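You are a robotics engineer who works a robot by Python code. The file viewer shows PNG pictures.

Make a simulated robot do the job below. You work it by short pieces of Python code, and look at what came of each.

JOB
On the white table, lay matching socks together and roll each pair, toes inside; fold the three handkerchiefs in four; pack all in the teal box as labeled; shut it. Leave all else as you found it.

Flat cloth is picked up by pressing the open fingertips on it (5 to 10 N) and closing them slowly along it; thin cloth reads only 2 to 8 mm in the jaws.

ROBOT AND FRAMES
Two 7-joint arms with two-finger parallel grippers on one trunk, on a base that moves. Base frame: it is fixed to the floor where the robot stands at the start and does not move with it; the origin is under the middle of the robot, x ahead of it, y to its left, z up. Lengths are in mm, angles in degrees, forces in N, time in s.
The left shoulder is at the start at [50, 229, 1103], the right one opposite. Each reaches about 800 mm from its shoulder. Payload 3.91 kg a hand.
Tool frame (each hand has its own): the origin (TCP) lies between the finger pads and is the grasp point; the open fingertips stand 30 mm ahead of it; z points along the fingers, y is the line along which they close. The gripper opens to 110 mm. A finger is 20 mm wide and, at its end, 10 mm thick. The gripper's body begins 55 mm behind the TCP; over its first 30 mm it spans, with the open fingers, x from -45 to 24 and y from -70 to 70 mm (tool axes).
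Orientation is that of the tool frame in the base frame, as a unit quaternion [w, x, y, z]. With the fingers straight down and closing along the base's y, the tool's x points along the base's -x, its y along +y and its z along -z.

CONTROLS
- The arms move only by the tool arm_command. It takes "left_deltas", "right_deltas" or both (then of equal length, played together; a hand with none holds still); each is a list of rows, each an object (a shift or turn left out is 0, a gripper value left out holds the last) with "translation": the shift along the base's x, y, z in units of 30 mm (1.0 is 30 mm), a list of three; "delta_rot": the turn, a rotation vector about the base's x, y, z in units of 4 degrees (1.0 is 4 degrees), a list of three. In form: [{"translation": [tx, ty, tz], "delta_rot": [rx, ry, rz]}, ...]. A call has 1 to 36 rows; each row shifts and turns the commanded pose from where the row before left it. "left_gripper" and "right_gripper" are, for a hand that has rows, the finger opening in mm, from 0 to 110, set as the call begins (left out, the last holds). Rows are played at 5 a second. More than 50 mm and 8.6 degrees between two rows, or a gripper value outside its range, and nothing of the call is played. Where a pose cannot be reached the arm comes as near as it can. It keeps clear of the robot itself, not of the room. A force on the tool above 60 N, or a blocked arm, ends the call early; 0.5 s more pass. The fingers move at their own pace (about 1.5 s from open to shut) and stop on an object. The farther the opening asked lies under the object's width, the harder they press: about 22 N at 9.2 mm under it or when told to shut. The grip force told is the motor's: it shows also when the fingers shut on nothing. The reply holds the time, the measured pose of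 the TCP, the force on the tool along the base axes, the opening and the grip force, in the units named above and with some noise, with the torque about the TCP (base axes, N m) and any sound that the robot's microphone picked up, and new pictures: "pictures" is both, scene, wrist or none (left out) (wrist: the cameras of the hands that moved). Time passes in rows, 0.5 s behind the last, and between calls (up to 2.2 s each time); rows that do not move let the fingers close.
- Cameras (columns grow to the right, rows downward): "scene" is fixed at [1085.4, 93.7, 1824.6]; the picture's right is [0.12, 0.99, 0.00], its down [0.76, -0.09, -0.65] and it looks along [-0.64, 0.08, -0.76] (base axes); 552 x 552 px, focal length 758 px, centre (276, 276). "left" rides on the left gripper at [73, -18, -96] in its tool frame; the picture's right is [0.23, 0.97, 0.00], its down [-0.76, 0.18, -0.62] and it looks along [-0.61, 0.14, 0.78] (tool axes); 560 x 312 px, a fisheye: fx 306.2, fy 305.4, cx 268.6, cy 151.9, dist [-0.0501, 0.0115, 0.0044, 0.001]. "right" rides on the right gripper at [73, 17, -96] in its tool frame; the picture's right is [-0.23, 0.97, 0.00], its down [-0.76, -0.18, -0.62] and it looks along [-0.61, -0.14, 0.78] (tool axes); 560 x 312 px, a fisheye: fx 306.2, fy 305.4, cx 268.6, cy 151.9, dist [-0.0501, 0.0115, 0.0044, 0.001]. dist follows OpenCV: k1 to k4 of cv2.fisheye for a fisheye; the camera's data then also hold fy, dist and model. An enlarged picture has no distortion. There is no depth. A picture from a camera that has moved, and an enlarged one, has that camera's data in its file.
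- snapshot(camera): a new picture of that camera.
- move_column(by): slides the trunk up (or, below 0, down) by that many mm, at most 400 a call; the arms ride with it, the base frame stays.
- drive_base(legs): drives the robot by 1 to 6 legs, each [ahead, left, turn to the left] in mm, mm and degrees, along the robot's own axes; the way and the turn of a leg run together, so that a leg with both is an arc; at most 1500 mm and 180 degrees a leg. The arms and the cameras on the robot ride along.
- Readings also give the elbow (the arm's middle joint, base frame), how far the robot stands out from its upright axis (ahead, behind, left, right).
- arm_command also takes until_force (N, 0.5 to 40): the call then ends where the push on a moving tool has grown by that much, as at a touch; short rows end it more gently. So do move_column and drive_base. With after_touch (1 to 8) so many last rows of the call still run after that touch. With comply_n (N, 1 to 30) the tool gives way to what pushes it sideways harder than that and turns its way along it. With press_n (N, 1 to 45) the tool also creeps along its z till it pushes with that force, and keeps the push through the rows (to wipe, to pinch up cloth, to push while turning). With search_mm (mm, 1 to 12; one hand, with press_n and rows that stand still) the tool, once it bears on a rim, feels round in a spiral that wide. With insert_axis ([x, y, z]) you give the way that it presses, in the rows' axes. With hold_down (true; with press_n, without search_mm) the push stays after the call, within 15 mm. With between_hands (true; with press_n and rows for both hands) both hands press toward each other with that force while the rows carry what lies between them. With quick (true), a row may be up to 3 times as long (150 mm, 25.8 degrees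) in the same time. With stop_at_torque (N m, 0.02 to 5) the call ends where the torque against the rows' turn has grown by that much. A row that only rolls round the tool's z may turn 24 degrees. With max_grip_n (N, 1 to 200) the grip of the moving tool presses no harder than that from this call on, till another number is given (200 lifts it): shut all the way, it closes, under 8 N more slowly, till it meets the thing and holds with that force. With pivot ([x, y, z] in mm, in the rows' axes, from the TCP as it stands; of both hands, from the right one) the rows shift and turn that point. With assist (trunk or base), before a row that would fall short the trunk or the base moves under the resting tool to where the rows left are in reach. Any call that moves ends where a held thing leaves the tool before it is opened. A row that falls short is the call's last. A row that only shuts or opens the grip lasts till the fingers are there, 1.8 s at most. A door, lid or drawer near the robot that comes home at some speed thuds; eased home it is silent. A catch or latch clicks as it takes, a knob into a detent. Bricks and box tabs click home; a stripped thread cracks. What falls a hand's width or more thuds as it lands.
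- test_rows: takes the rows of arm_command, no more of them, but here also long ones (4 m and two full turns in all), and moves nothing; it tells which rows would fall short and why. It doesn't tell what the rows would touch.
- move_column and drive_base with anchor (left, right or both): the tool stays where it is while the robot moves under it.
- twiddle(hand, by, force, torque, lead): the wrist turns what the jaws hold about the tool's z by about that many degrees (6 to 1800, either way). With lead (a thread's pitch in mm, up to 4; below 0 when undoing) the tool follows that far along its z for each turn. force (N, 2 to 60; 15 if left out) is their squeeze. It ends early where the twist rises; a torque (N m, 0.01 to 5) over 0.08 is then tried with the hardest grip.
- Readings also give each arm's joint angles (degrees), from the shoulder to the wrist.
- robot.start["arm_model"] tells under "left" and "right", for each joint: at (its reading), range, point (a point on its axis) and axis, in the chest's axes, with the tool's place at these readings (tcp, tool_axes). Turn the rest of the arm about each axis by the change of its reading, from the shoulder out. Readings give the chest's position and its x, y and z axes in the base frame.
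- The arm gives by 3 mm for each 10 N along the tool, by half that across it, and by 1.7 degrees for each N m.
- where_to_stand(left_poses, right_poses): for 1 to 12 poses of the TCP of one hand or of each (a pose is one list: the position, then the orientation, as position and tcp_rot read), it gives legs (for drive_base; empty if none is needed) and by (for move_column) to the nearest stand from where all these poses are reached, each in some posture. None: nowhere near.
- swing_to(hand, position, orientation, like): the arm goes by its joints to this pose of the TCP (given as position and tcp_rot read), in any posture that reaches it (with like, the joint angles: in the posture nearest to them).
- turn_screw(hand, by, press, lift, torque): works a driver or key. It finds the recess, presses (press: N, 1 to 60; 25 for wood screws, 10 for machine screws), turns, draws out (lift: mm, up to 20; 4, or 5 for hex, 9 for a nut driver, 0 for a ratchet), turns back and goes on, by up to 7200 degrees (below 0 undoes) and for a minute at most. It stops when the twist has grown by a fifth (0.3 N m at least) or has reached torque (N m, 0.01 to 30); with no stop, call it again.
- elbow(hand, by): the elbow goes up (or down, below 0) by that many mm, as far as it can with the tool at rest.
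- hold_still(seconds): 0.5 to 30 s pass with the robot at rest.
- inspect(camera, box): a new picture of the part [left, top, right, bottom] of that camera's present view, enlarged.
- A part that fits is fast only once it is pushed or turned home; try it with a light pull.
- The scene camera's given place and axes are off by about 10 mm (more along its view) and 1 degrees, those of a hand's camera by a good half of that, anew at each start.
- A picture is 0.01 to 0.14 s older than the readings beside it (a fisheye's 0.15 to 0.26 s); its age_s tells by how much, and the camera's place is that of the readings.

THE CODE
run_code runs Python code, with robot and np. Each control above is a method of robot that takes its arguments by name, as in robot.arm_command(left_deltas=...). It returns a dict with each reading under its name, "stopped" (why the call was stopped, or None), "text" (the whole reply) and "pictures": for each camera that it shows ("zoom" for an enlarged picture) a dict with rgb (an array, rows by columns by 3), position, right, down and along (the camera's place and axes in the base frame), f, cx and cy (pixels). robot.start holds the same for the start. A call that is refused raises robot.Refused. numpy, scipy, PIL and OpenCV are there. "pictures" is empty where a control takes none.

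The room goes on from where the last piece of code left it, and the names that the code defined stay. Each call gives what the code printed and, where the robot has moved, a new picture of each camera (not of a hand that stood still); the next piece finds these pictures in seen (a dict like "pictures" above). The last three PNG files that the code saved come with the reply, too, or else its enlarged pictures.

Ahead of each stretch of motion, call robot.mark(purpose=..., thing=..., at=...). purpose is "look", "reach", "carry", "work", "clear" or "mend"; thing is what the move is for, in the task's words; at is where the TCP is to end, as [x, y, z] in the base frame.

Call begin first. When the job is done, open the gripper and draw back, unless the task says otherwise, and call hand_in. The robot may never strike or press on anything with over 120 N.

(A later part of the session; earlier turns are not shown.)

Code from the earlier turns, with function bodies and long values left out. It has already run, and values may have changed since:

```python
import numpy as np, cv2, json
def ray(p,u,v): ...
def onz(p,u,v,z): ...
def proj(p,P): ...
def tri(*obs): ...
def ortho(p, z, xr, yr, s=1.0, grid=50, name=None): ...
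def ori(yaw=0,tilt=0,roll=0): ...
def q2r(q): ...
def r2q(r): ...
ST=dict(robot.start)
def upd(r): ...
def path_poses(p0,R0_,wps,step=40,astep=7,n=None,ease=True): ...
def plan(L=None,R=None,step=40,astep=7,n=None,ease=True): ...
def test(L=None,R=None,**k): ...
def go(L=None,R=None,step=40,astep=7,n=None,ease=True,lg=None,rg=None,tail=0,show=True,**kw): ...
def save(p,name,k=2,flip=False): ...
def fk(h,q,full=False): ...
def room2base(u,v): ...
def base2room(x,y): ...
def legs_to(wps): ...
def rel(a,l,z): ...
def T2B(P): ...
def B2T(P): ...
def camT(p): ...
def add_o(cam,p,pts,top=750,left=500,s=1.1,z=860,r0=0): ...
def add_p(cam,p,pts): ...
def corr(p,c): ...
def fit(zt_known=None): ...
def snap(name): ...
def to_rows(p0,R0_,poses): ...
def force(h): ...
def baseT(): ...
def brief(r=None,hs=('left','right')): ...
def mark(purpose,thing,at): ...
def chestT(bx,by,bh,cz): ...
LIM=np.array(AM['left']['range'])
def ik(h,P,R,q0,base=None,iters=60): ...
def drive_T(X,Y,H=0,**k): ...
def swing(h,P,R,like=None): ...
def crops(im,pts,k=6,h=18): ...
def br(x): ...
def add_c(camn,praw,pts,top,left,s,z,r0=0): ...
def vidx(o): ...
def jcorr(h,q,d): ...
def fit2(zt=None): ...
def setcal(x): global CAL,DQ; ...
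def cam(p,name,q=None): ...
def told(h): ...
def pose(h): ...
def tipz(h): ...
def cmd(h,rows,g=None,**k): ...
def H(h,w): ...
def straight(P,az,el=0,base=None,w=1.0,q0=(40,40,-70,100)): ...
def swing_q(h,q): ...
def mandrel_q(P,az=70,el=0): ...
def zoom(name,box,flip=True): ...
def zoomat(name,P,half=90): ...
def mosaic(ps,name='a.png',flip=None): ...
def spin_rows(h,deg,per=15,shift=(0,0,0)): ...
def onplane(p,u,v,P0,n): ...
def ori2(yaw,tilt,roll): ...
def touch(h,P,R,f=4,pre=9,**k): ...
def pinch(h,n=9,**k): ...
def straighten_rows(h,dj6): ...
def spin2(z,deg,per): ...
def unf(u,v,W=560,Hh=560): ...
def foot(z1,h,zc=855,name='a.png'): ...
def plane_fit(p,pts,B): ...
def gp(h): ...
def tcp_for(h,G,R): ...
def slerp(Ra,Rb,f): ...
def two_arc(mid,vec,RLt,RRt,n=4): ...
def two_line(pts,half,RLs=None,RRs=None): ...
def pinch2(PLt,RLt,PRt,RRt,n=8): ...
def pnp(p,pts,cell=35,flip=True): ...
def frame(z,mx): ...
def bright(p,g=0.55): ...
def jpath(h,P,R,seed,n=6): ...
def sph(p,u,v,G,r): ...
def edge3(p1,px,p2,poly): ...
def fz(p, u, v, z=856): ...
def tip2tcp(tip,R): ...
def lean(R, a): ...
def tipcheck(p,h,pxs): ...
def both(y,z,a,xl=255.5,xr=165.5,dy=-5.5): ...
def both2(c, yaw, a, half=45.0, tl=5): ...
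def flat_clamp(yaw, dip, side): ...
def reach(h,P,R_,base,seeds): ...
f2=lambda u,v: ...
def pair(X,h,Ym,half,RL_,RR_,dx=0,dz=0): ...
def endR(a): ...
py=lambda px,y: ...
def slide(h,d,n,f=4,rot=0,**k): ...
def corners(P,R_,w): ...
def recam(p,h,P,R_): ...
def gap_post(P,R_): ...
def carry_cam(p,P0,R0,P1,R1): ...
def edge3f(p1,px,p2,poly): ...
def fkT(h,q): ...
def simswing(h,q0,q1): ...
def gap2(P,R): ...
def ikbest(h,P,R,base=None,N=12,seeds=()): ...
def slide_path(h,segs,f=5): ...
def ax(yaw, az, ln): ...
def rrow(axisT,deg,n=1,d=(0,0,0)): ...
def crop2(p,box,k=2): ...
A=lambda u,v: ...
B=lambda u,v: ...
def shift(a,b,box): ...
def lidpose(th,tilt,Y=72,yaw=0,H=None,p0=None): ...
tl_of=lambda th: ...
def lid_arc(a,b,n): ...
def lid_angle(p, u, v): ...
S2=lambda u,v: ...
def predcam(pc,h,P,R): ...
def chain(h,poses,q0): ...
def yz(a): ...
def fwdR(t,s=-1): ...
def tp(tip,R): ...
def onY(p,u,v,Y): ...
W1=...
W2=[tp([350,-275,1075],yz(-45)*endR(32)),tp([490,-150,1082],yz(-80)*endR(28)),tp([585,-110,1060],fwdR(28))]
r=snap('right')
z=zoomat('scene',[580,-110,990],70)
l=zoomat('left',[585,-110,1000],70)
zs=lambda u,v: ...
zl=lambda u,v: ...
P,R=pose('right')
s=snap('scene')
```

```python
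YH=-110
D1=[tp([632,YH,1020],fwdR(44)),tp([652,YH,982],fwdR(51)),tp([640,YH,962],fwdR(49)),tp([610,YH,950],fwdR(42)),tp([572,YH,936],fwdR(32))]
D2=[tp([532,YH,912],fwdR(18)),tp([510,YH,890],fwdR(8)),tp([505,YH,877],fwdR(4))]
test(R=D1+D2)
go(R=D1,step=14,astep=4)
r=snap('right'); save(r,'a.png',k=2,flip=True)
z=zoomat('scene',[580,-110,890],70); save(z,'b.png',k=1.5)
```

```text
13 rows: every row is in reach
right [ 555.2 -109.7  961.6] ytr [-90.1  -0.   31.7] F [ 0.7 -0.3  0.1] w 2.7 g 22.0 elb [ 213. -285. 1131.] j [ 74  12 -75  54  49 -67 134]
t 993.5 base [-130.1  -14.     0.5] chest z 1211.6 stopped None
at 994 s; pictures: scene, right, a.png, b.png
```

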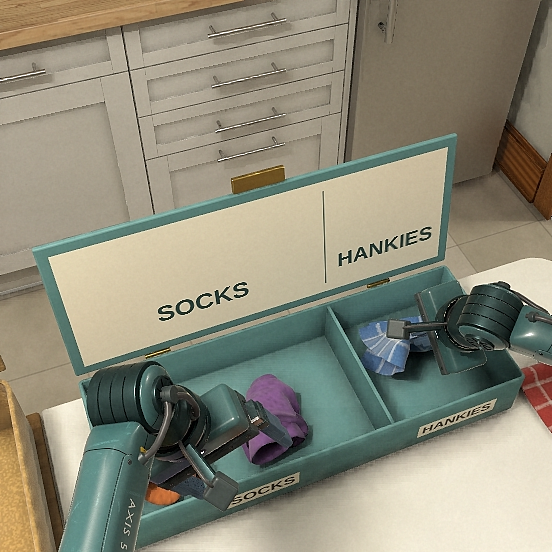

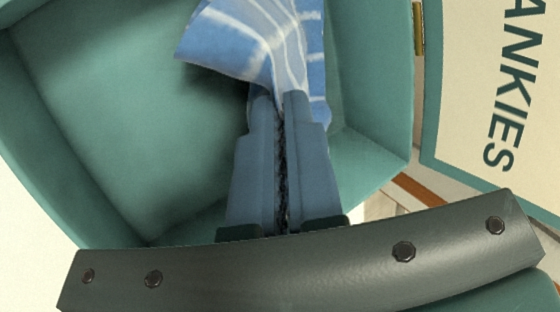

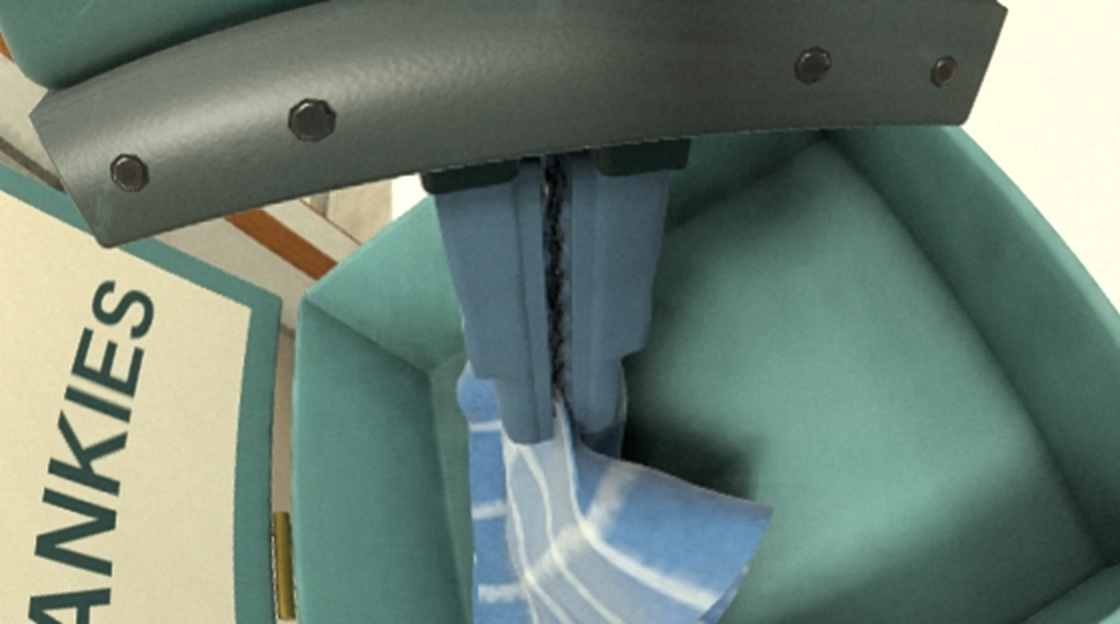

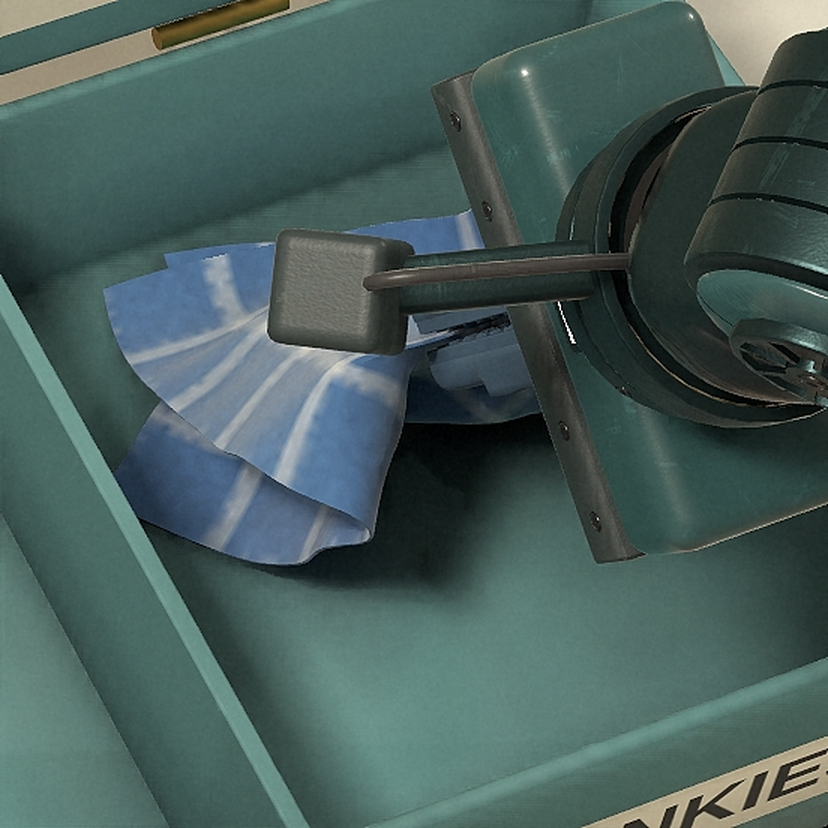

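```python
print('A',onz(z,*zs(112,480),863).round(),'C',onz(z,*zs(105,290),868).round(),'B',onz(z,*zs(165,255),864).round(),'far edge',onz(z,*zs(465,212),866).round())
D2=[tp([535,YH-3,920],fwdR(20)),tp([510,YH-5,902],fwdR(9))]
go(R=D2,step=12,astep=4)
r=snap('right'); save(r,'a.png',k=2,flip=True)
z=zoomat('scene',[560,-110,890],70); save(z,'b.png',k=1.5)
```

```text
A [607. -41. 863.] C [658. -63. 868.] B [666. -85. 864.] far edge [ 648. -165.  866.]
right [ 505.6 -115.   930.1] ytr [-90.   -0.1   9.3] F [ 0.  -0.2 -0.1] w 2.5 g 22.3 elb [ 215. -264. 1130.] j [ 74   8 -71  44  62 -82 124]
t 995.7 base [-130.1  -14.     0.5] chest z 1211.6 stopped None
at 996 s; pictures: scene, right, a.png, b.png
```

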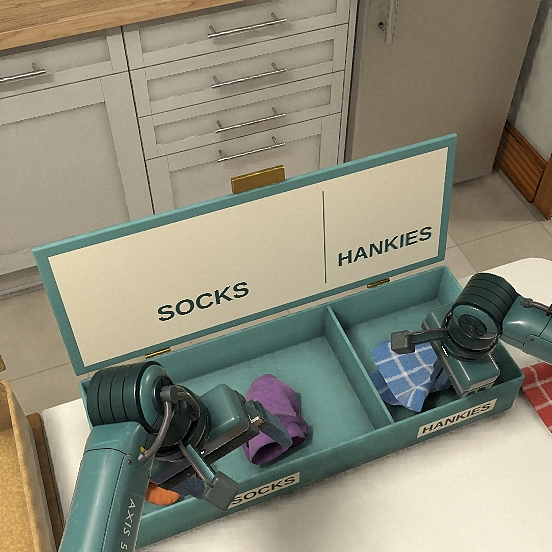

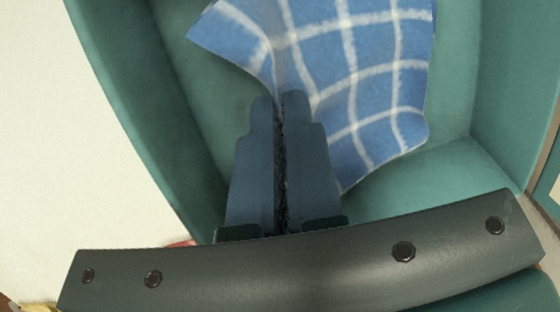

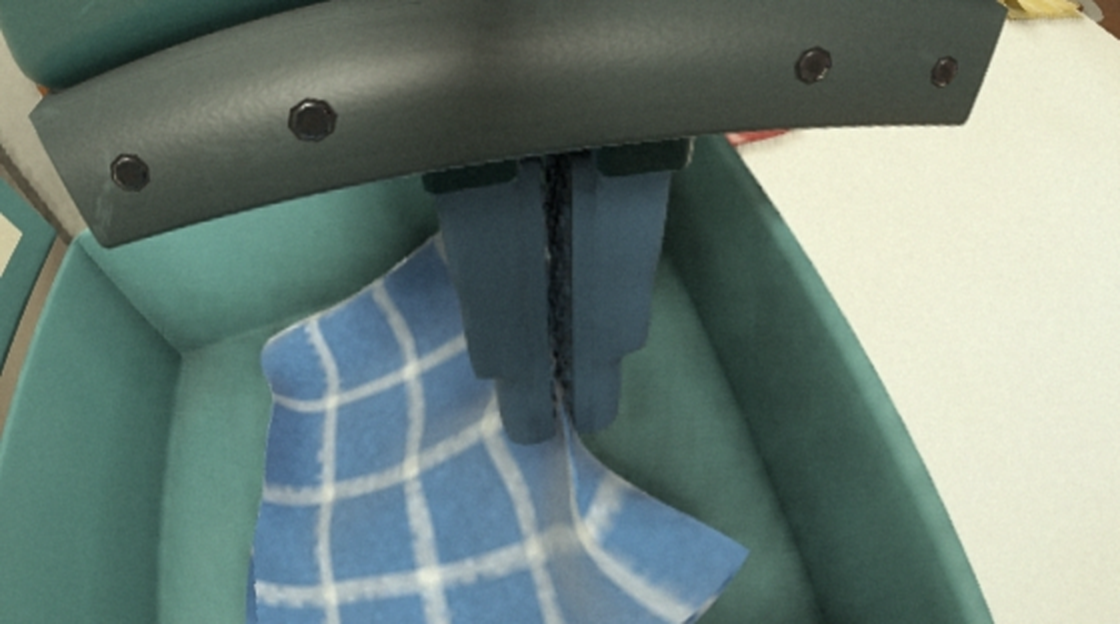

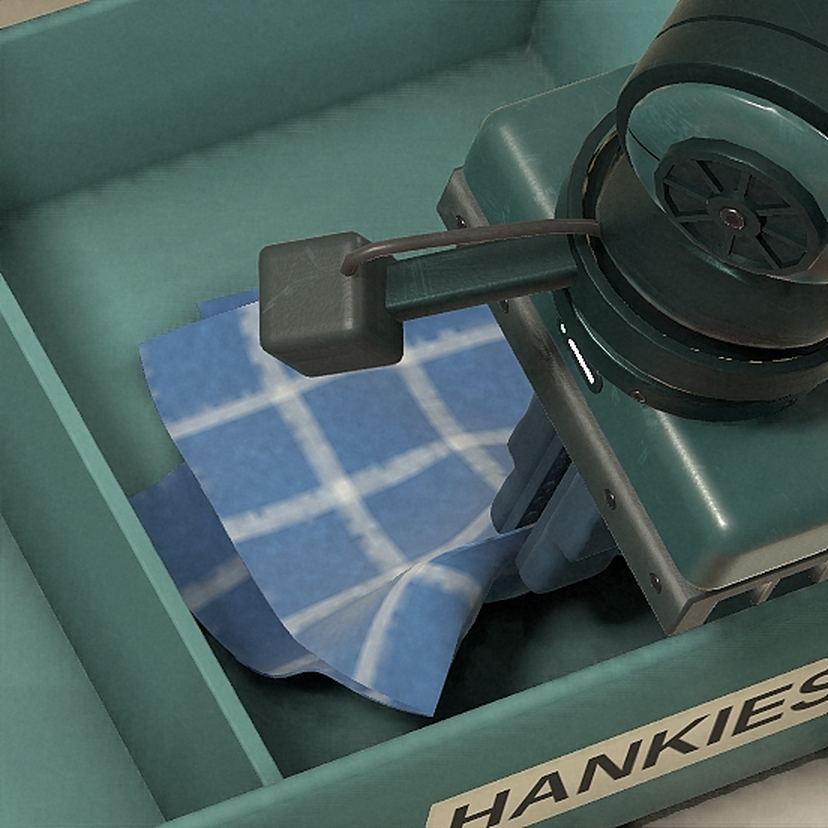

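```python
print('A',onz(z,*zs(128,497),863).round(),'C',onz(z,*zs(138,343),868).round(),'B',onz(z,*zs(197,303),864).round())
print('D',tri((z,*zs(433,715)),(r,*f2(748,550))))
print('L1 edge',onz(z,*zs(195,620),863).round(),onz(z,*zs(260,675),866).round(),'L4 edge',onz(z,*zs(230,545),868).round(),onz(z,*zs(290,632),870).round())
print('tube end',fz(r,265,350,872).round(),fz(r,440,235,875).round(),'far edge',fz(r,262,500,866).round(),fz(r,250,600,866).round())
l=zoomat('left',[560,-80,880],60); save(l,'c.png',k=1.5,flip=True)
```

```text
A [580. -42. 863.] C [618. -64. 868.] B [626. -85. 864.]
D (array([478.7, -68.6, 900.5]), [0.4, 0.4])
L1 edge [541. -42. 863.] [520. -49. 866.] L4 edge [555. -58. 868.] [526. -60. 870.]
tube end [ 616. -189.  872.] [ 539. -217.  875.] far edge [ 618. -129.  866.] [624. -94. 866.]
at 996 s; pictures: c.png
```

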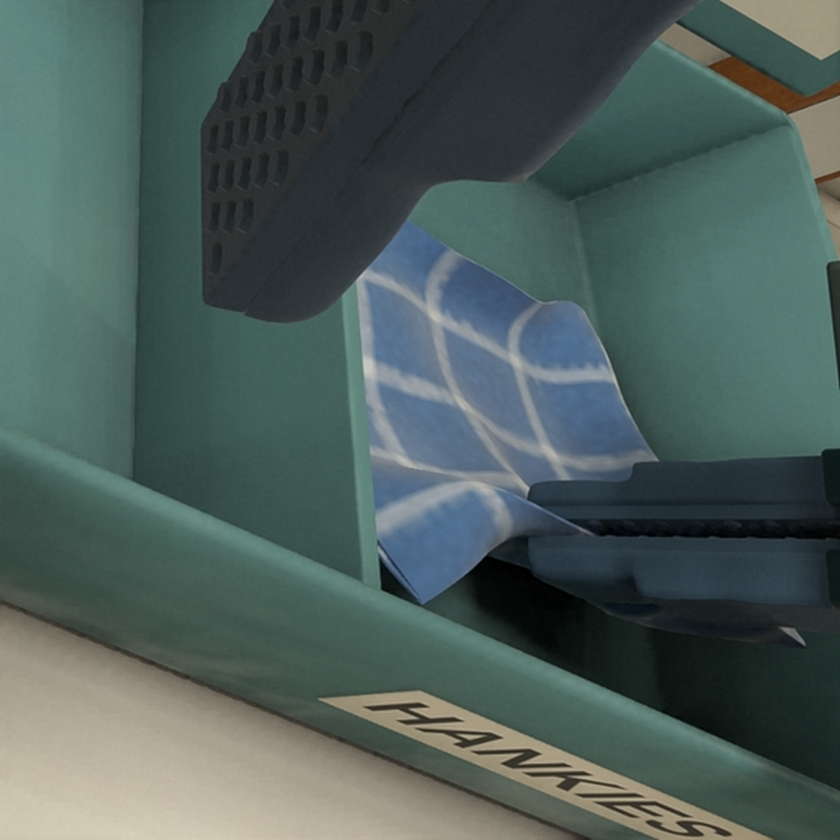

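```python
def RY(t,a): return lean(ori(0,t),a)
U=[tp([535,-113,950],fwdR(16)),tp([555,-108,1020],fwdR(24)),tp([555,-85,1068],yz(-50)*RY(10,22)),tp([548,-20,1070],yz(-10)*RY(16,20)),tp([546,25,1045],RY(17,20)),tp([546,25,990],RY(17,24))]
Dg=[tp([546,-10,972],RY(17,26)),tp([546,-55,950],RY(16,24)),tp([546,-100,915],RY(15,17)),tp([546,-140,893],RY(14,9)),tp([546,-160,880],RY(14,4))]
test(R=U+Dg)
chain('right',[pose('right')]+U+Dg,ST['right_joint angles']);
```

```text
27 rows: every row is in reach
[ 527. -113.  979.] [ 77  11 -70  50  59 -81 127] 0.1 [ 224. -278. 1147.]
[ 543. -108. 1047.] [ 82  12 -70  55  57 -82 130] 0.1 [ 227. -285. 1174.]
[ 543.  -88. 1095.] [ 87  11 -70  52  65 -82  91] 0.0 [ 230. -279. 1203.]
[ 538.  -28. 1097.] [ 88   5 -68  44  73 -78  51] 0.0 [ 232. -246. 1206.]
[ 537.   15. 1072.] [ 86  -3 -68  35  75 -74  39] 0.3 [ 230. -206. 1200.]
[ 537.   13. 1016.] [ 80   0 -68  38  75 -67  38] 0.1 [ 228. -221. 1163.]
[537. -23. 998.] [ 76   7 -66  45  76 -66  37] 0.1 [ 225. -258. 1144.]
[538. -67. 976.] [ 74  11 -66  46  77 -67  33] 0.1 [ 220. -283. 1135.]
[ 538. -108.  943.] [ 73  13 -69  44  74 -68  30] 0.1 [ 218. -291. 1130.]
[ 539. -145.  922.] [ 73  13 -73  41  71 -70  28] 0.1 [ 218. -292. 1130.]
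[ 539. -162.  909.] [ 73  13 -75  40  69 -70  27] 0.0 [ 217. -290. 1129.]
at 996 s; pictures: scene
```

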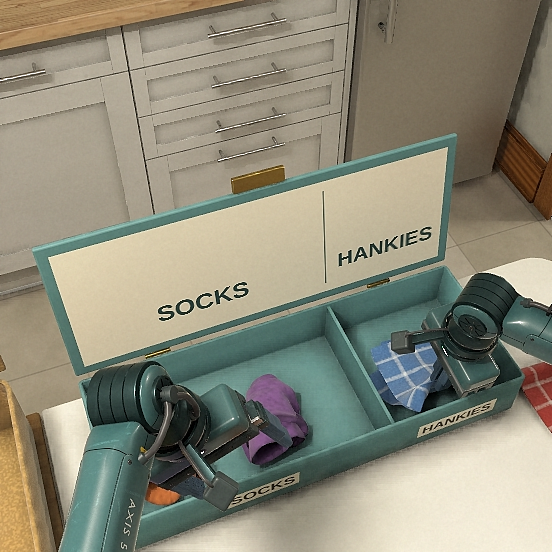

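```python
U=[tp([535,-113,950],fwdR(16)),tp([555,-108,1020],fwdR(24)),tp([555,-85,1070],yz(-50)*RY(10,22)),tp([548,-10,1074],yz(-10)*RY(17,20)),tp([545,46,1058],RY(18,22))]
test(R=U)
mark('mend','blue handkerchief, laid askew',tip2tcp([546,-160,880],RY(14,4)))
go(R=U,step=22,astep=6)
r=snap('right'); save(r,'a.png',k=2,flip=True)
z=zoomat('scene',[550,30,990],70); save(z,'b.png',k=1.5)
l=zoomat('left',[550,40,990],90); save(l,'c.png',k=1.5,flip=True)
```

```text
19 rows: every row is in reach
right [ 536.4   35.3 1085.8] ytr [-7.4 18.  23.1] F [ 1.2 -0.6 -0.2] w 2.5 g 22.1 elb [ 221. -189. 1207.] j [ 88  -6 -66  32  74 -73  39]
t 1001.3 base [-130.1  -14.     0.5] chest z 1211.7 stopped None
at 1002 s; pictures: scene, right, a.png, b.png, c.png
```

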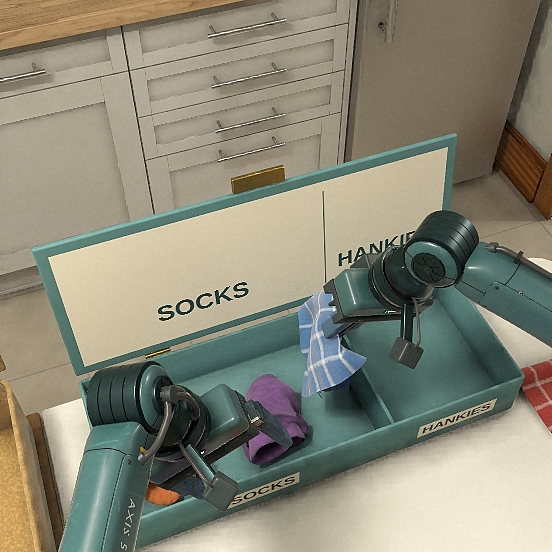

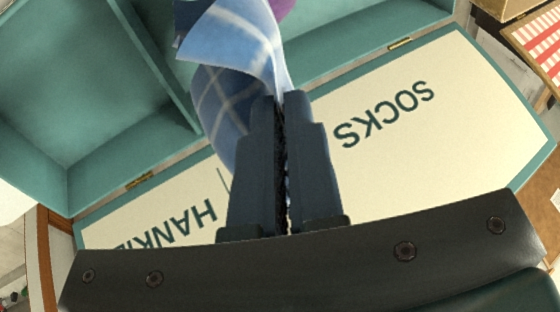

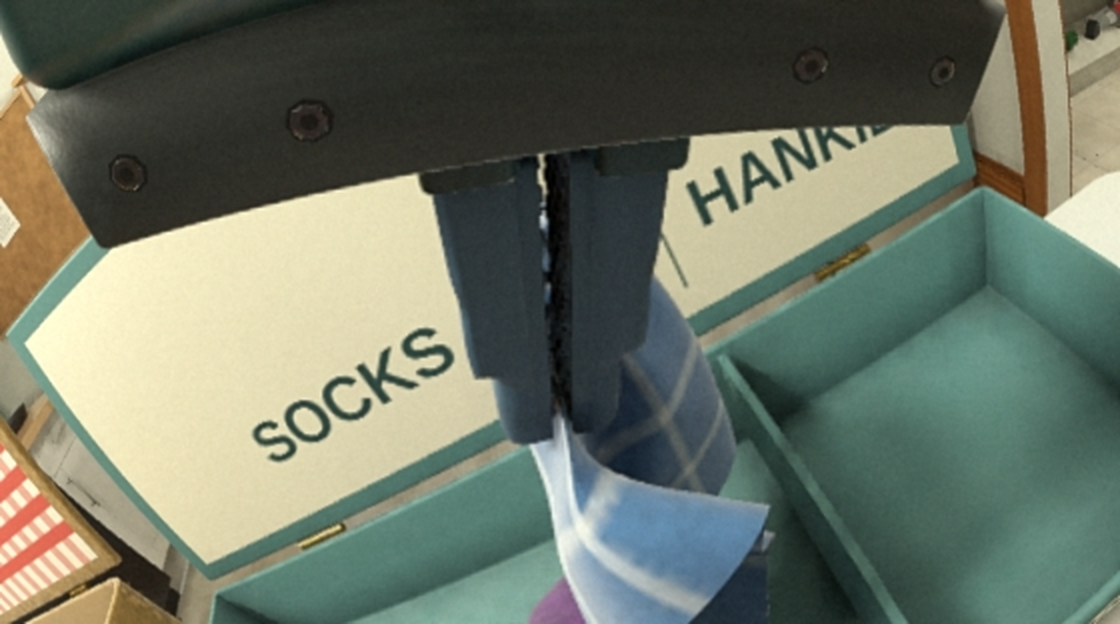

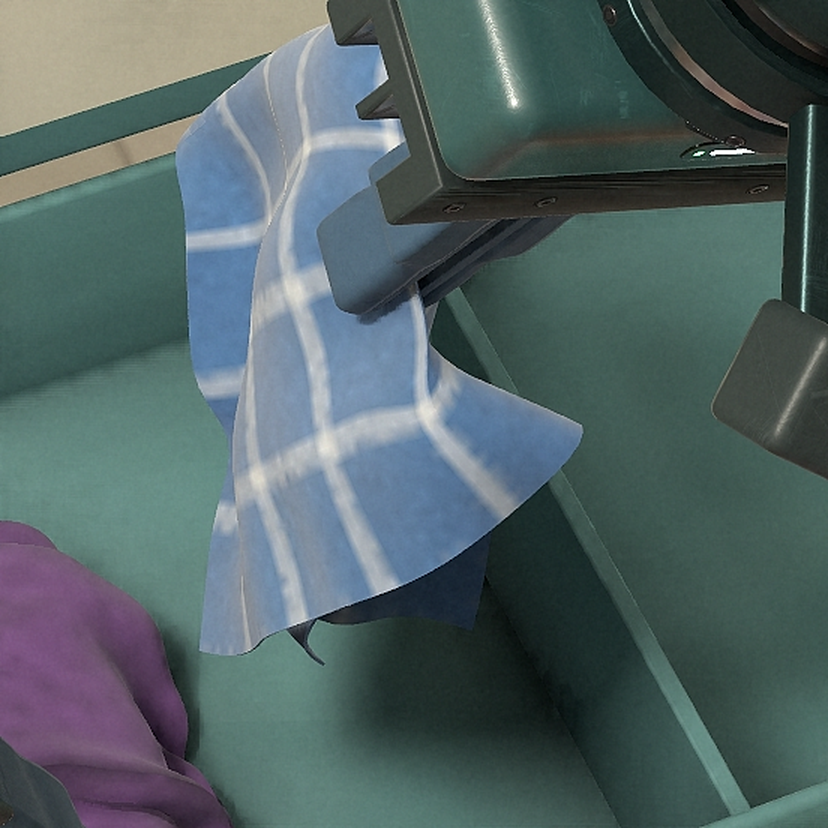

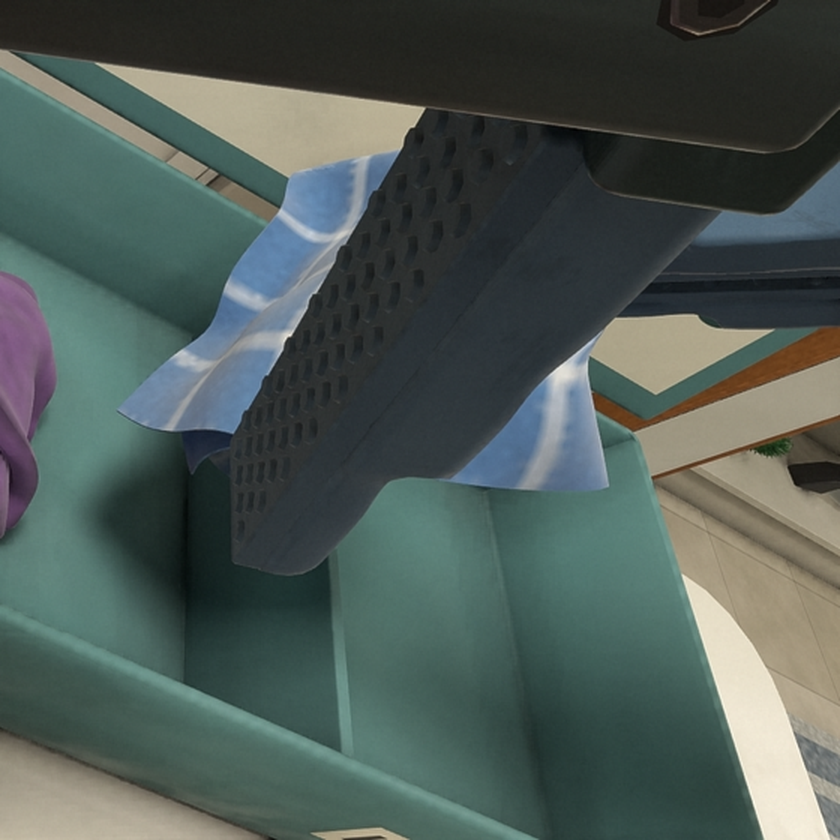

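```python
A=onz(z,*zs(473,630),950); print('A',A.round(),'C',tri((z,*zs(200,650)),(l,*zl(118,410))),'B',tri((z,*zs(323,663)),(l,*zl(193,474))))
if A[1]>5:
    Dg1=[tp([545,46,1005],RY(18,24)),tp([545,20,978],RY(18,26)),tp([546,-20,965],RY(17,26)),tp([546,-62,945],RY(16,24))]
    go(R=Dg1,step=12,astep=4)
    r=snap('right'); save(r,'a.png',k=2,flip=True)
    z=zoomat('scene',[550,-40,920],70); save(z,'b.png',k=1.5)
```

```text
A [517.  28. 950.] C (array([529.6,  90.4, 960.3]), [1.2, 1.2]) B (array([512.3,  68.9, 969.2]), [1.6, 1.6])
right [537.6 -75.1 971. ] ytr [-6.9 14.8 24.4] F [ 1.1 -0.4 -0.3] w 2.5 g 21.6 elb [ 214. -280. 1134.] j [ 74  10 -66  44  77 -68  31]
t 1006.5 base [-130.1  -14.     0.5] chest z 1210.6 stopped None
at 1007 s; pictures: scene, right, a.png, b.png
```

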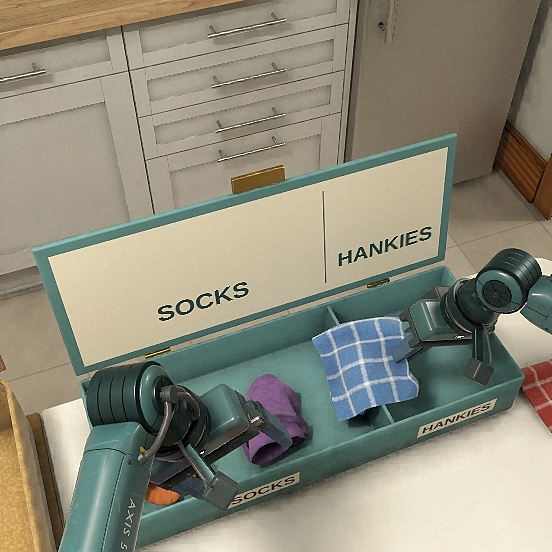

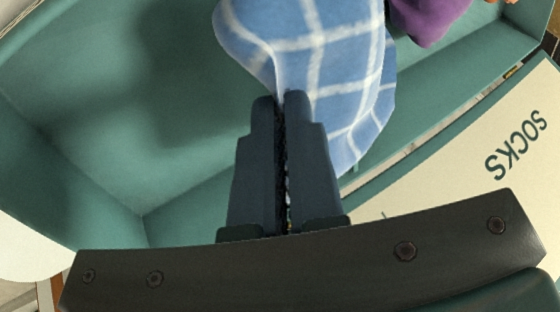

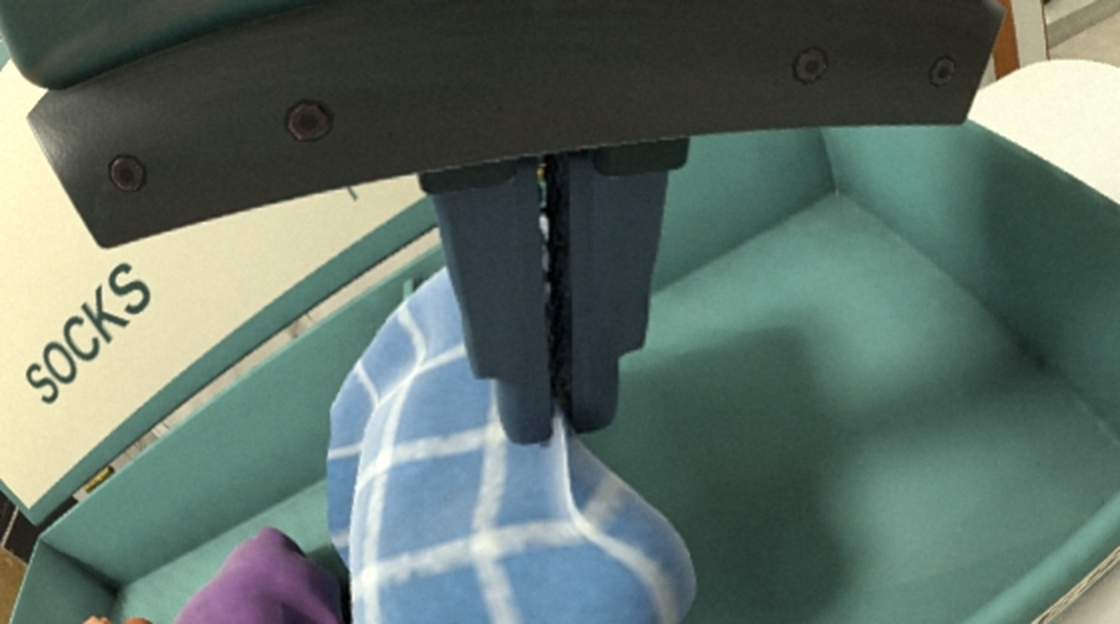

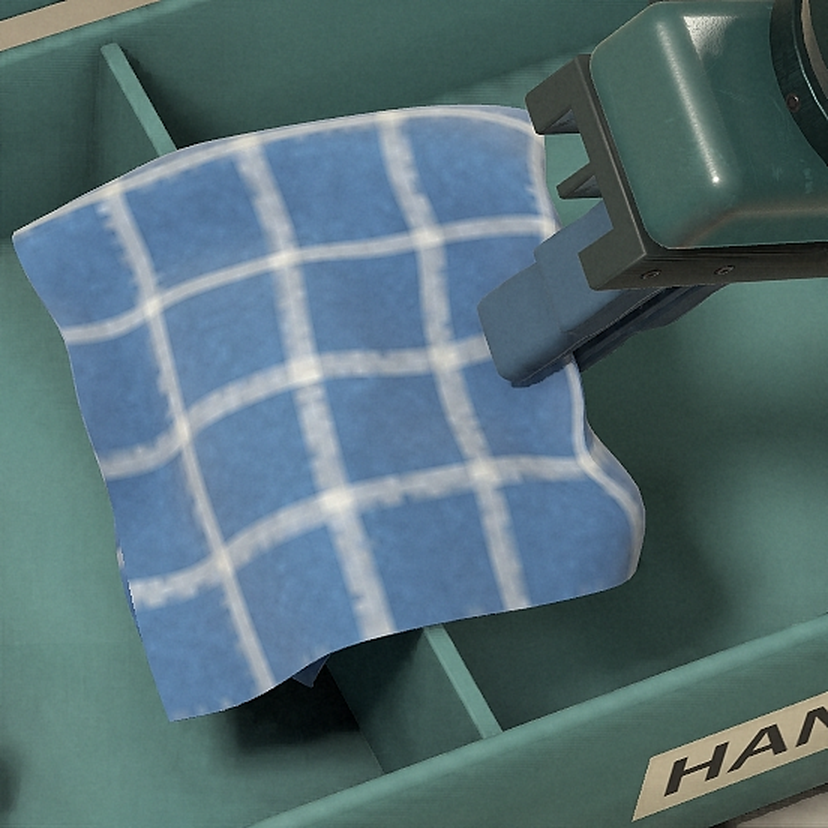

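```python
Dg2=[tp([546,-100,920],RY(15,18)),tp([546,-135,900],RY(14,10)),tp([546,-152,890],RY(14,6))]
go(R=Dg2,step=10,astep=4)
r=snap('right'); save(r,'a.png',k=2,flip=True)
z=zoomat('scene',[550,-90,890],70); save(z,'b.png',k=1.5)
```

```text
right [ 538.7 -155.4  918.6] ytr [-1.8 13.7  6.2] F [ 0.5 -0.1  0.2] w 2.5 g 22.1 elb [ 214. -280. 1135.] j [ 75  11 -75  37  71 -71  26]
t 1009.5 base [-130.1  -14.     0.5] chest z 1211.1 stopped None
at 1010 s; pictures: scene, right, a.png, b.png
```

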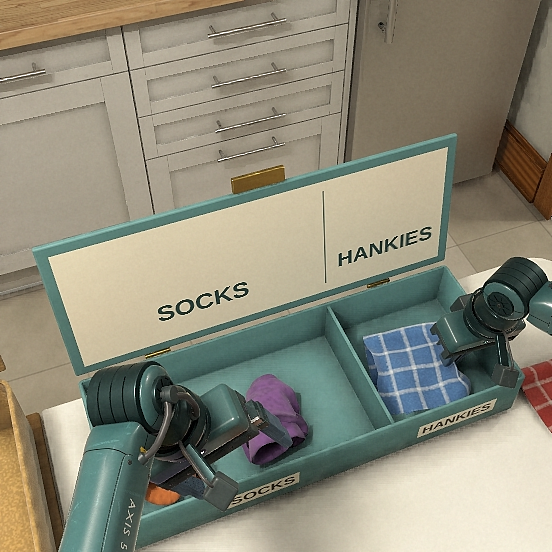

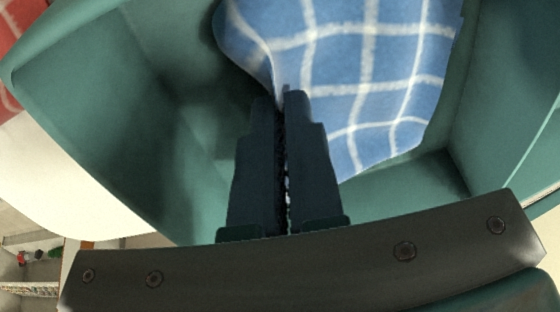

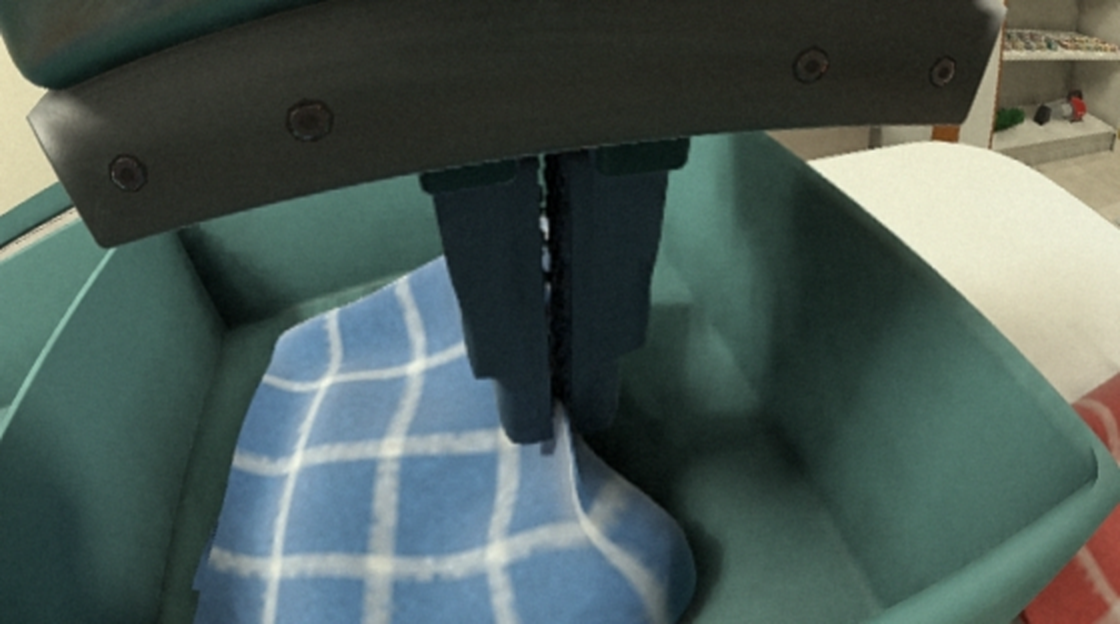

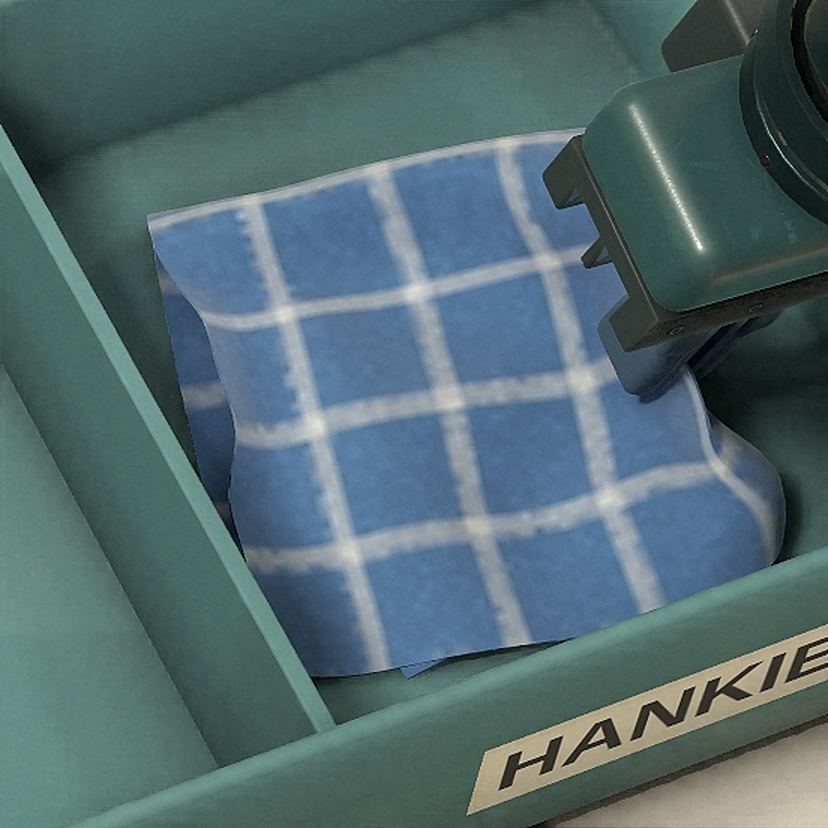

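```python
zr=cam(zoom('right',[150,0,310,160]),'right'); save(zr,'a.png',k=1.5,flip=True)
l=zoomat('left',[520,-130,880],50); save(l,'c.png',k=1.5,flip=True)
for nm,(u,v,zz) in dict(farL=(148,215,875),nearL=(312,678,866),small=(407,678,864),D=(785,520,880),farR=(585,128,890)).items(): print(nm,onz(z,*zs(u,v),zz).round())
```

```text
farL [639. -61. 875.]
nearL [506. -41. 866.]
small [499. -64. 864.]
D [ 497. -164.  880.]
farR [ 614. -172.  890.]
at 1010 s; pictures: a.png, c.png
```

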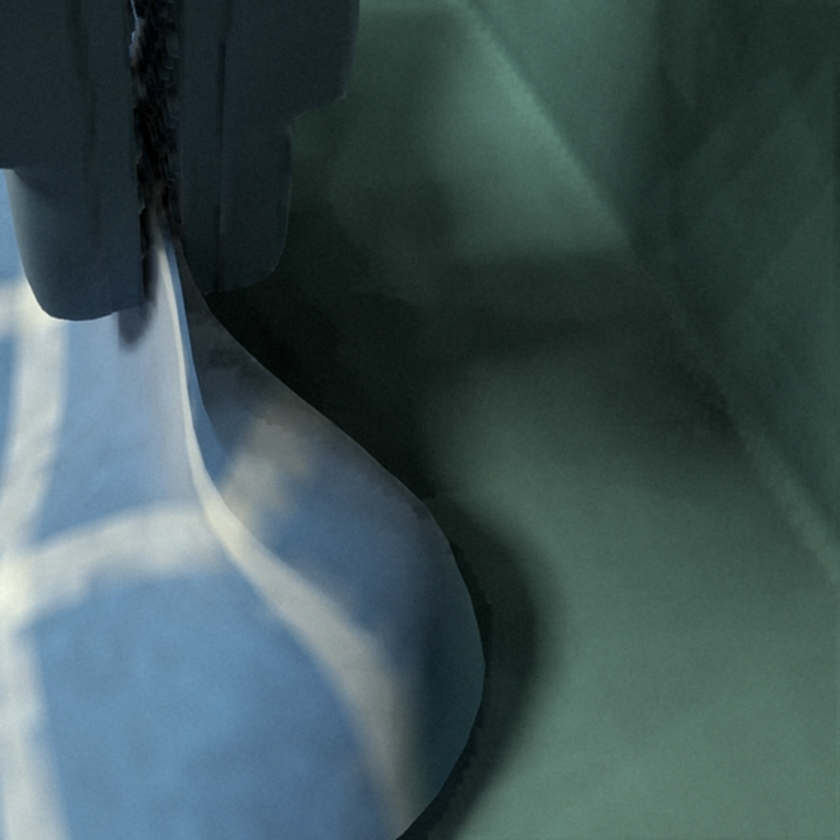

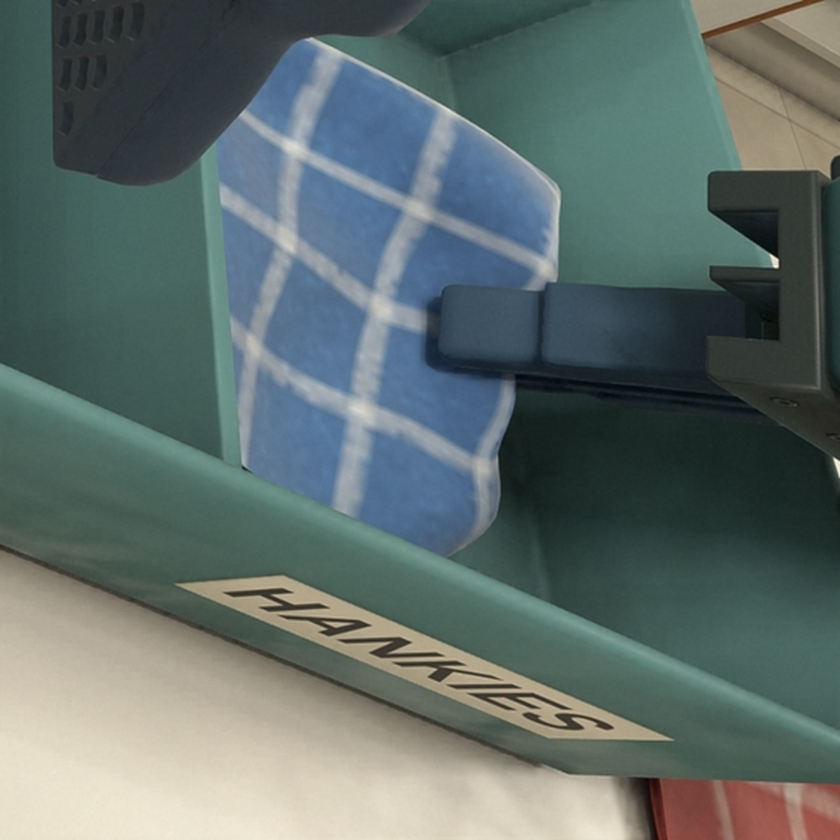

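```python
go(R=[tp([555,-150,877],RY(16,5))],n=4)
mark('clear','blue handkerchief',tip2tcp([540,-165,960],RY(15,3)))
cmd('right',[{}]*2,g=22)
r1=snap('right')
go(R=[tp([554,-160,882],RY(16,3)),tp([552,-165,900],RY(16,2)),tp([540,-168,960],RY(15,4))],step=14)
r=snap('right'); mosaic([r1,r],'a.png')
z=zoomat('scene',[550,-100,890],70); save(z,'b.png',k=1.5)
```

```text
right [ 546.2 -152.2  906.4] ytr [-1.2 16.   5.4] F [ 0.  -0.4  2. ] w 2.5 g 22.0 elb [ 214. -270. 1130.] j [ 74   9 -76  34  70 -67  24]
t 1010.8 base [-130.1  -14.     0.5] chest z 1211.3 stopped None
right [ 533.  -168.2  990.1] ytr [-1.  15.2  4.1] F [ 0.5 -0.4  0. ] w 21.6 g 0.0 elb [ 214. -313. 1161.] j [ 79  17 -73  49  69 -79  31]
t 1013.9 base [-130.1  -14.     0.5] chest z 1211.2 stopped None
at 1014 s; pictures: scene, right, a.png, b.png
```

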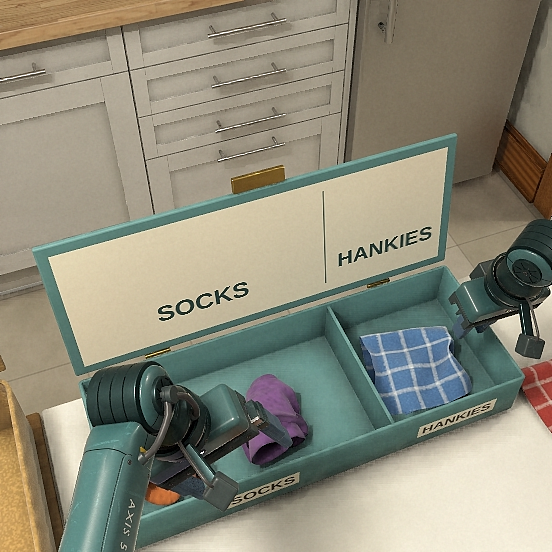

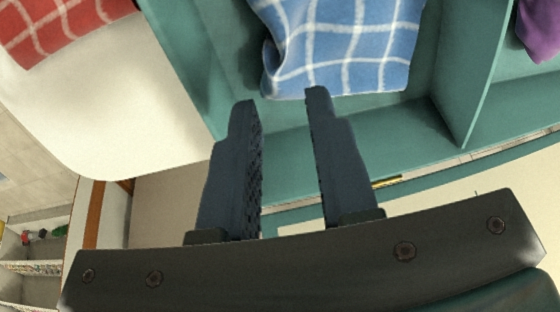

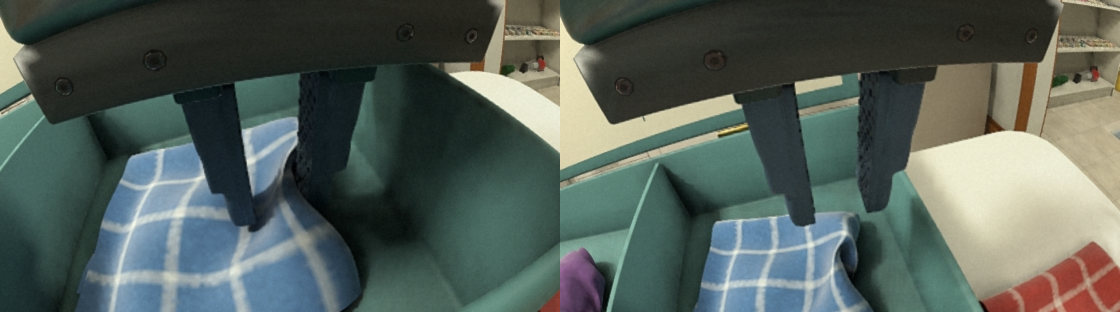

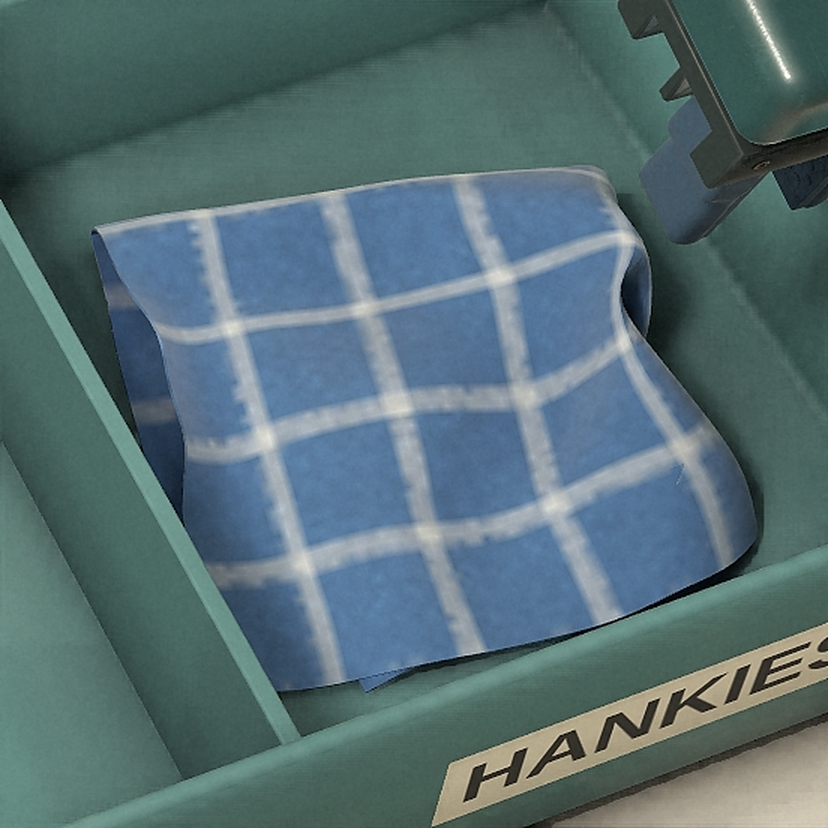

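```python
Ry=yz(-10)*endR(72)
W=[tp([480,-210,1000],RY(12,12)),tp([300,-350,985],yz(-5)*endR(32)),tp([110,-478,930],yz(-10)*endR(52)),tp([80,-494,880],yz(-10)*endR(68))]
test(R=W+[tp([88,-454,855],Ry)])
print([round(gap2(*w)) for w in W])
chain('right',[pose('right')]+W+[tp([88,-454,855],Ry)],ST['right_joint angles']);
```

```text
21 rows: every row is in reach
[243, 108, 240, 266]
[ 474. -216. 1029.] [ 77  36 -67  74  78 -84  36] 0.0 [ 180. -407. 1158.]
[ 299. -366. 1010.] [ 54  77 -55  97 113 -78  20] 0.0 [  -1. -541. 1172.]
[ 106. -501.  948.] [ 40 107 -86  90 161 -73 -42] 0.1 [-119. -546. 1265.]
[  75. -521.  891.] [  93   95 -147   68  164  -90  -57] 30.7 [ -93. -552. 1193.]
[  83. -482.  864.] [-45  77  -3  70 164 -89 -52] 0.0 [-111. -545. 1148.]
at 1014 s; pictures: scene
```

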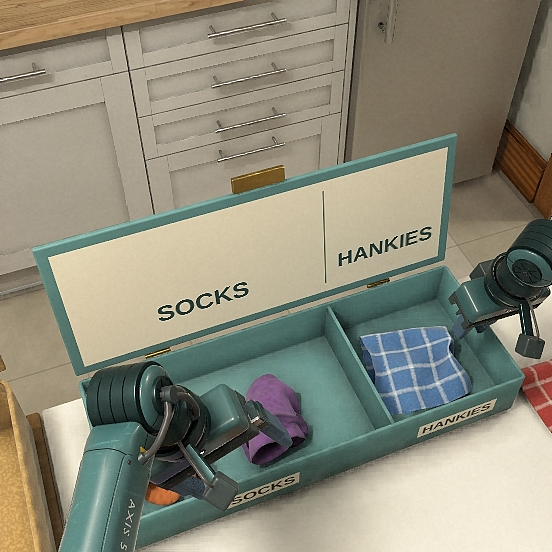

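```python
def sweep(h,P,R,seeds):
    out=[]
    for s in seeds:
        q,e,el=ik(h,P,R,s,iters=120)
        if e<1.5: out.append((round(np.minimum(q-LIM[:,0],LIM[:,1]-q).min()),q.round().astype(int),el.round()))
    out.sort(key=lambda t:-t[0]); return out
seeds=[[j1,j2,j3,70,150,-90,-45] for j1,j2,j3 in [(-45,77,-3),(-20,75,-20),(0,70,-30),(20,70,-50),(-30,60,0),(40,80,-80)]]
for yw,a in [(-10,72),(-10,62),(-20,72),(-20,62),(-15,65)]:
    o=sweep('right',*tp([88,-454,855],yz(yw)*endR(a)),seeds); print(yw,a,o[:2])
```

```text
-10 72 [(13, array([-44,  69,   8,  70, 151, -92, -44]), array([-138., -533., 1119.])), (7, array([-45,  72,   4,  70, 157, -90, -47]), array([-127., -539., 1132.]))]
-10 62 [(3, array([-63,  72,  24,  80, 149, -81, -42]), array([-147., -540., 1155.])), (0, array([-66,  73,  25,  80, 151, -80, -43]), array([-142., -542., 1162.]))]
-20 72 [(9, array([-55,  64,  18,  75, 155, -84, -42]), array([-170., -526., 1123.])), (1, array([-59,  70,  15,  75, 163, -82, -47]), array([-154., -536., 1143.]))]
-20 62 [(0, array([-66,  63,  31,  84, 146, -76, -35]), array([-188., -525., 1142.])), (0, array([-66,  63,  31,  84, 146, -76, -35]), array([-188., -525., 1142.]))]
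-15 65 [(3, array([-63,  69,  24,  79, 152, -80, -41]), array([-160., -535., 1147.])), (0, array([-66,  71,  23,  79, 156, -79, -44]), array([-151., -540., 1157.]))]
at 1014 s; pictures: none, as the robot has not moved
```

```python
mark('reach','yellow handkerchief',tip2tcp([88,-454,855],Ry))
go(R=W,rg=60,step=35,astep=6)
r=snap('right'); save(r,'a.png',k=2,flip=True); ry1=r
```

```text
right [  74.  -525.2  887.9] ytr [-9.5  0.4 66.9] F [ 2.6 -1.4 -2.2] w 59.6 g 0.1 elb [-162. -508. 1072.] j [ -36   57   29   66  127 -107  -31]
t 1019.8 base [-130.1  -14.     0.5] chest z 1211.6 stopped None
at 1020 s; pictures: scene, right, a.png
```

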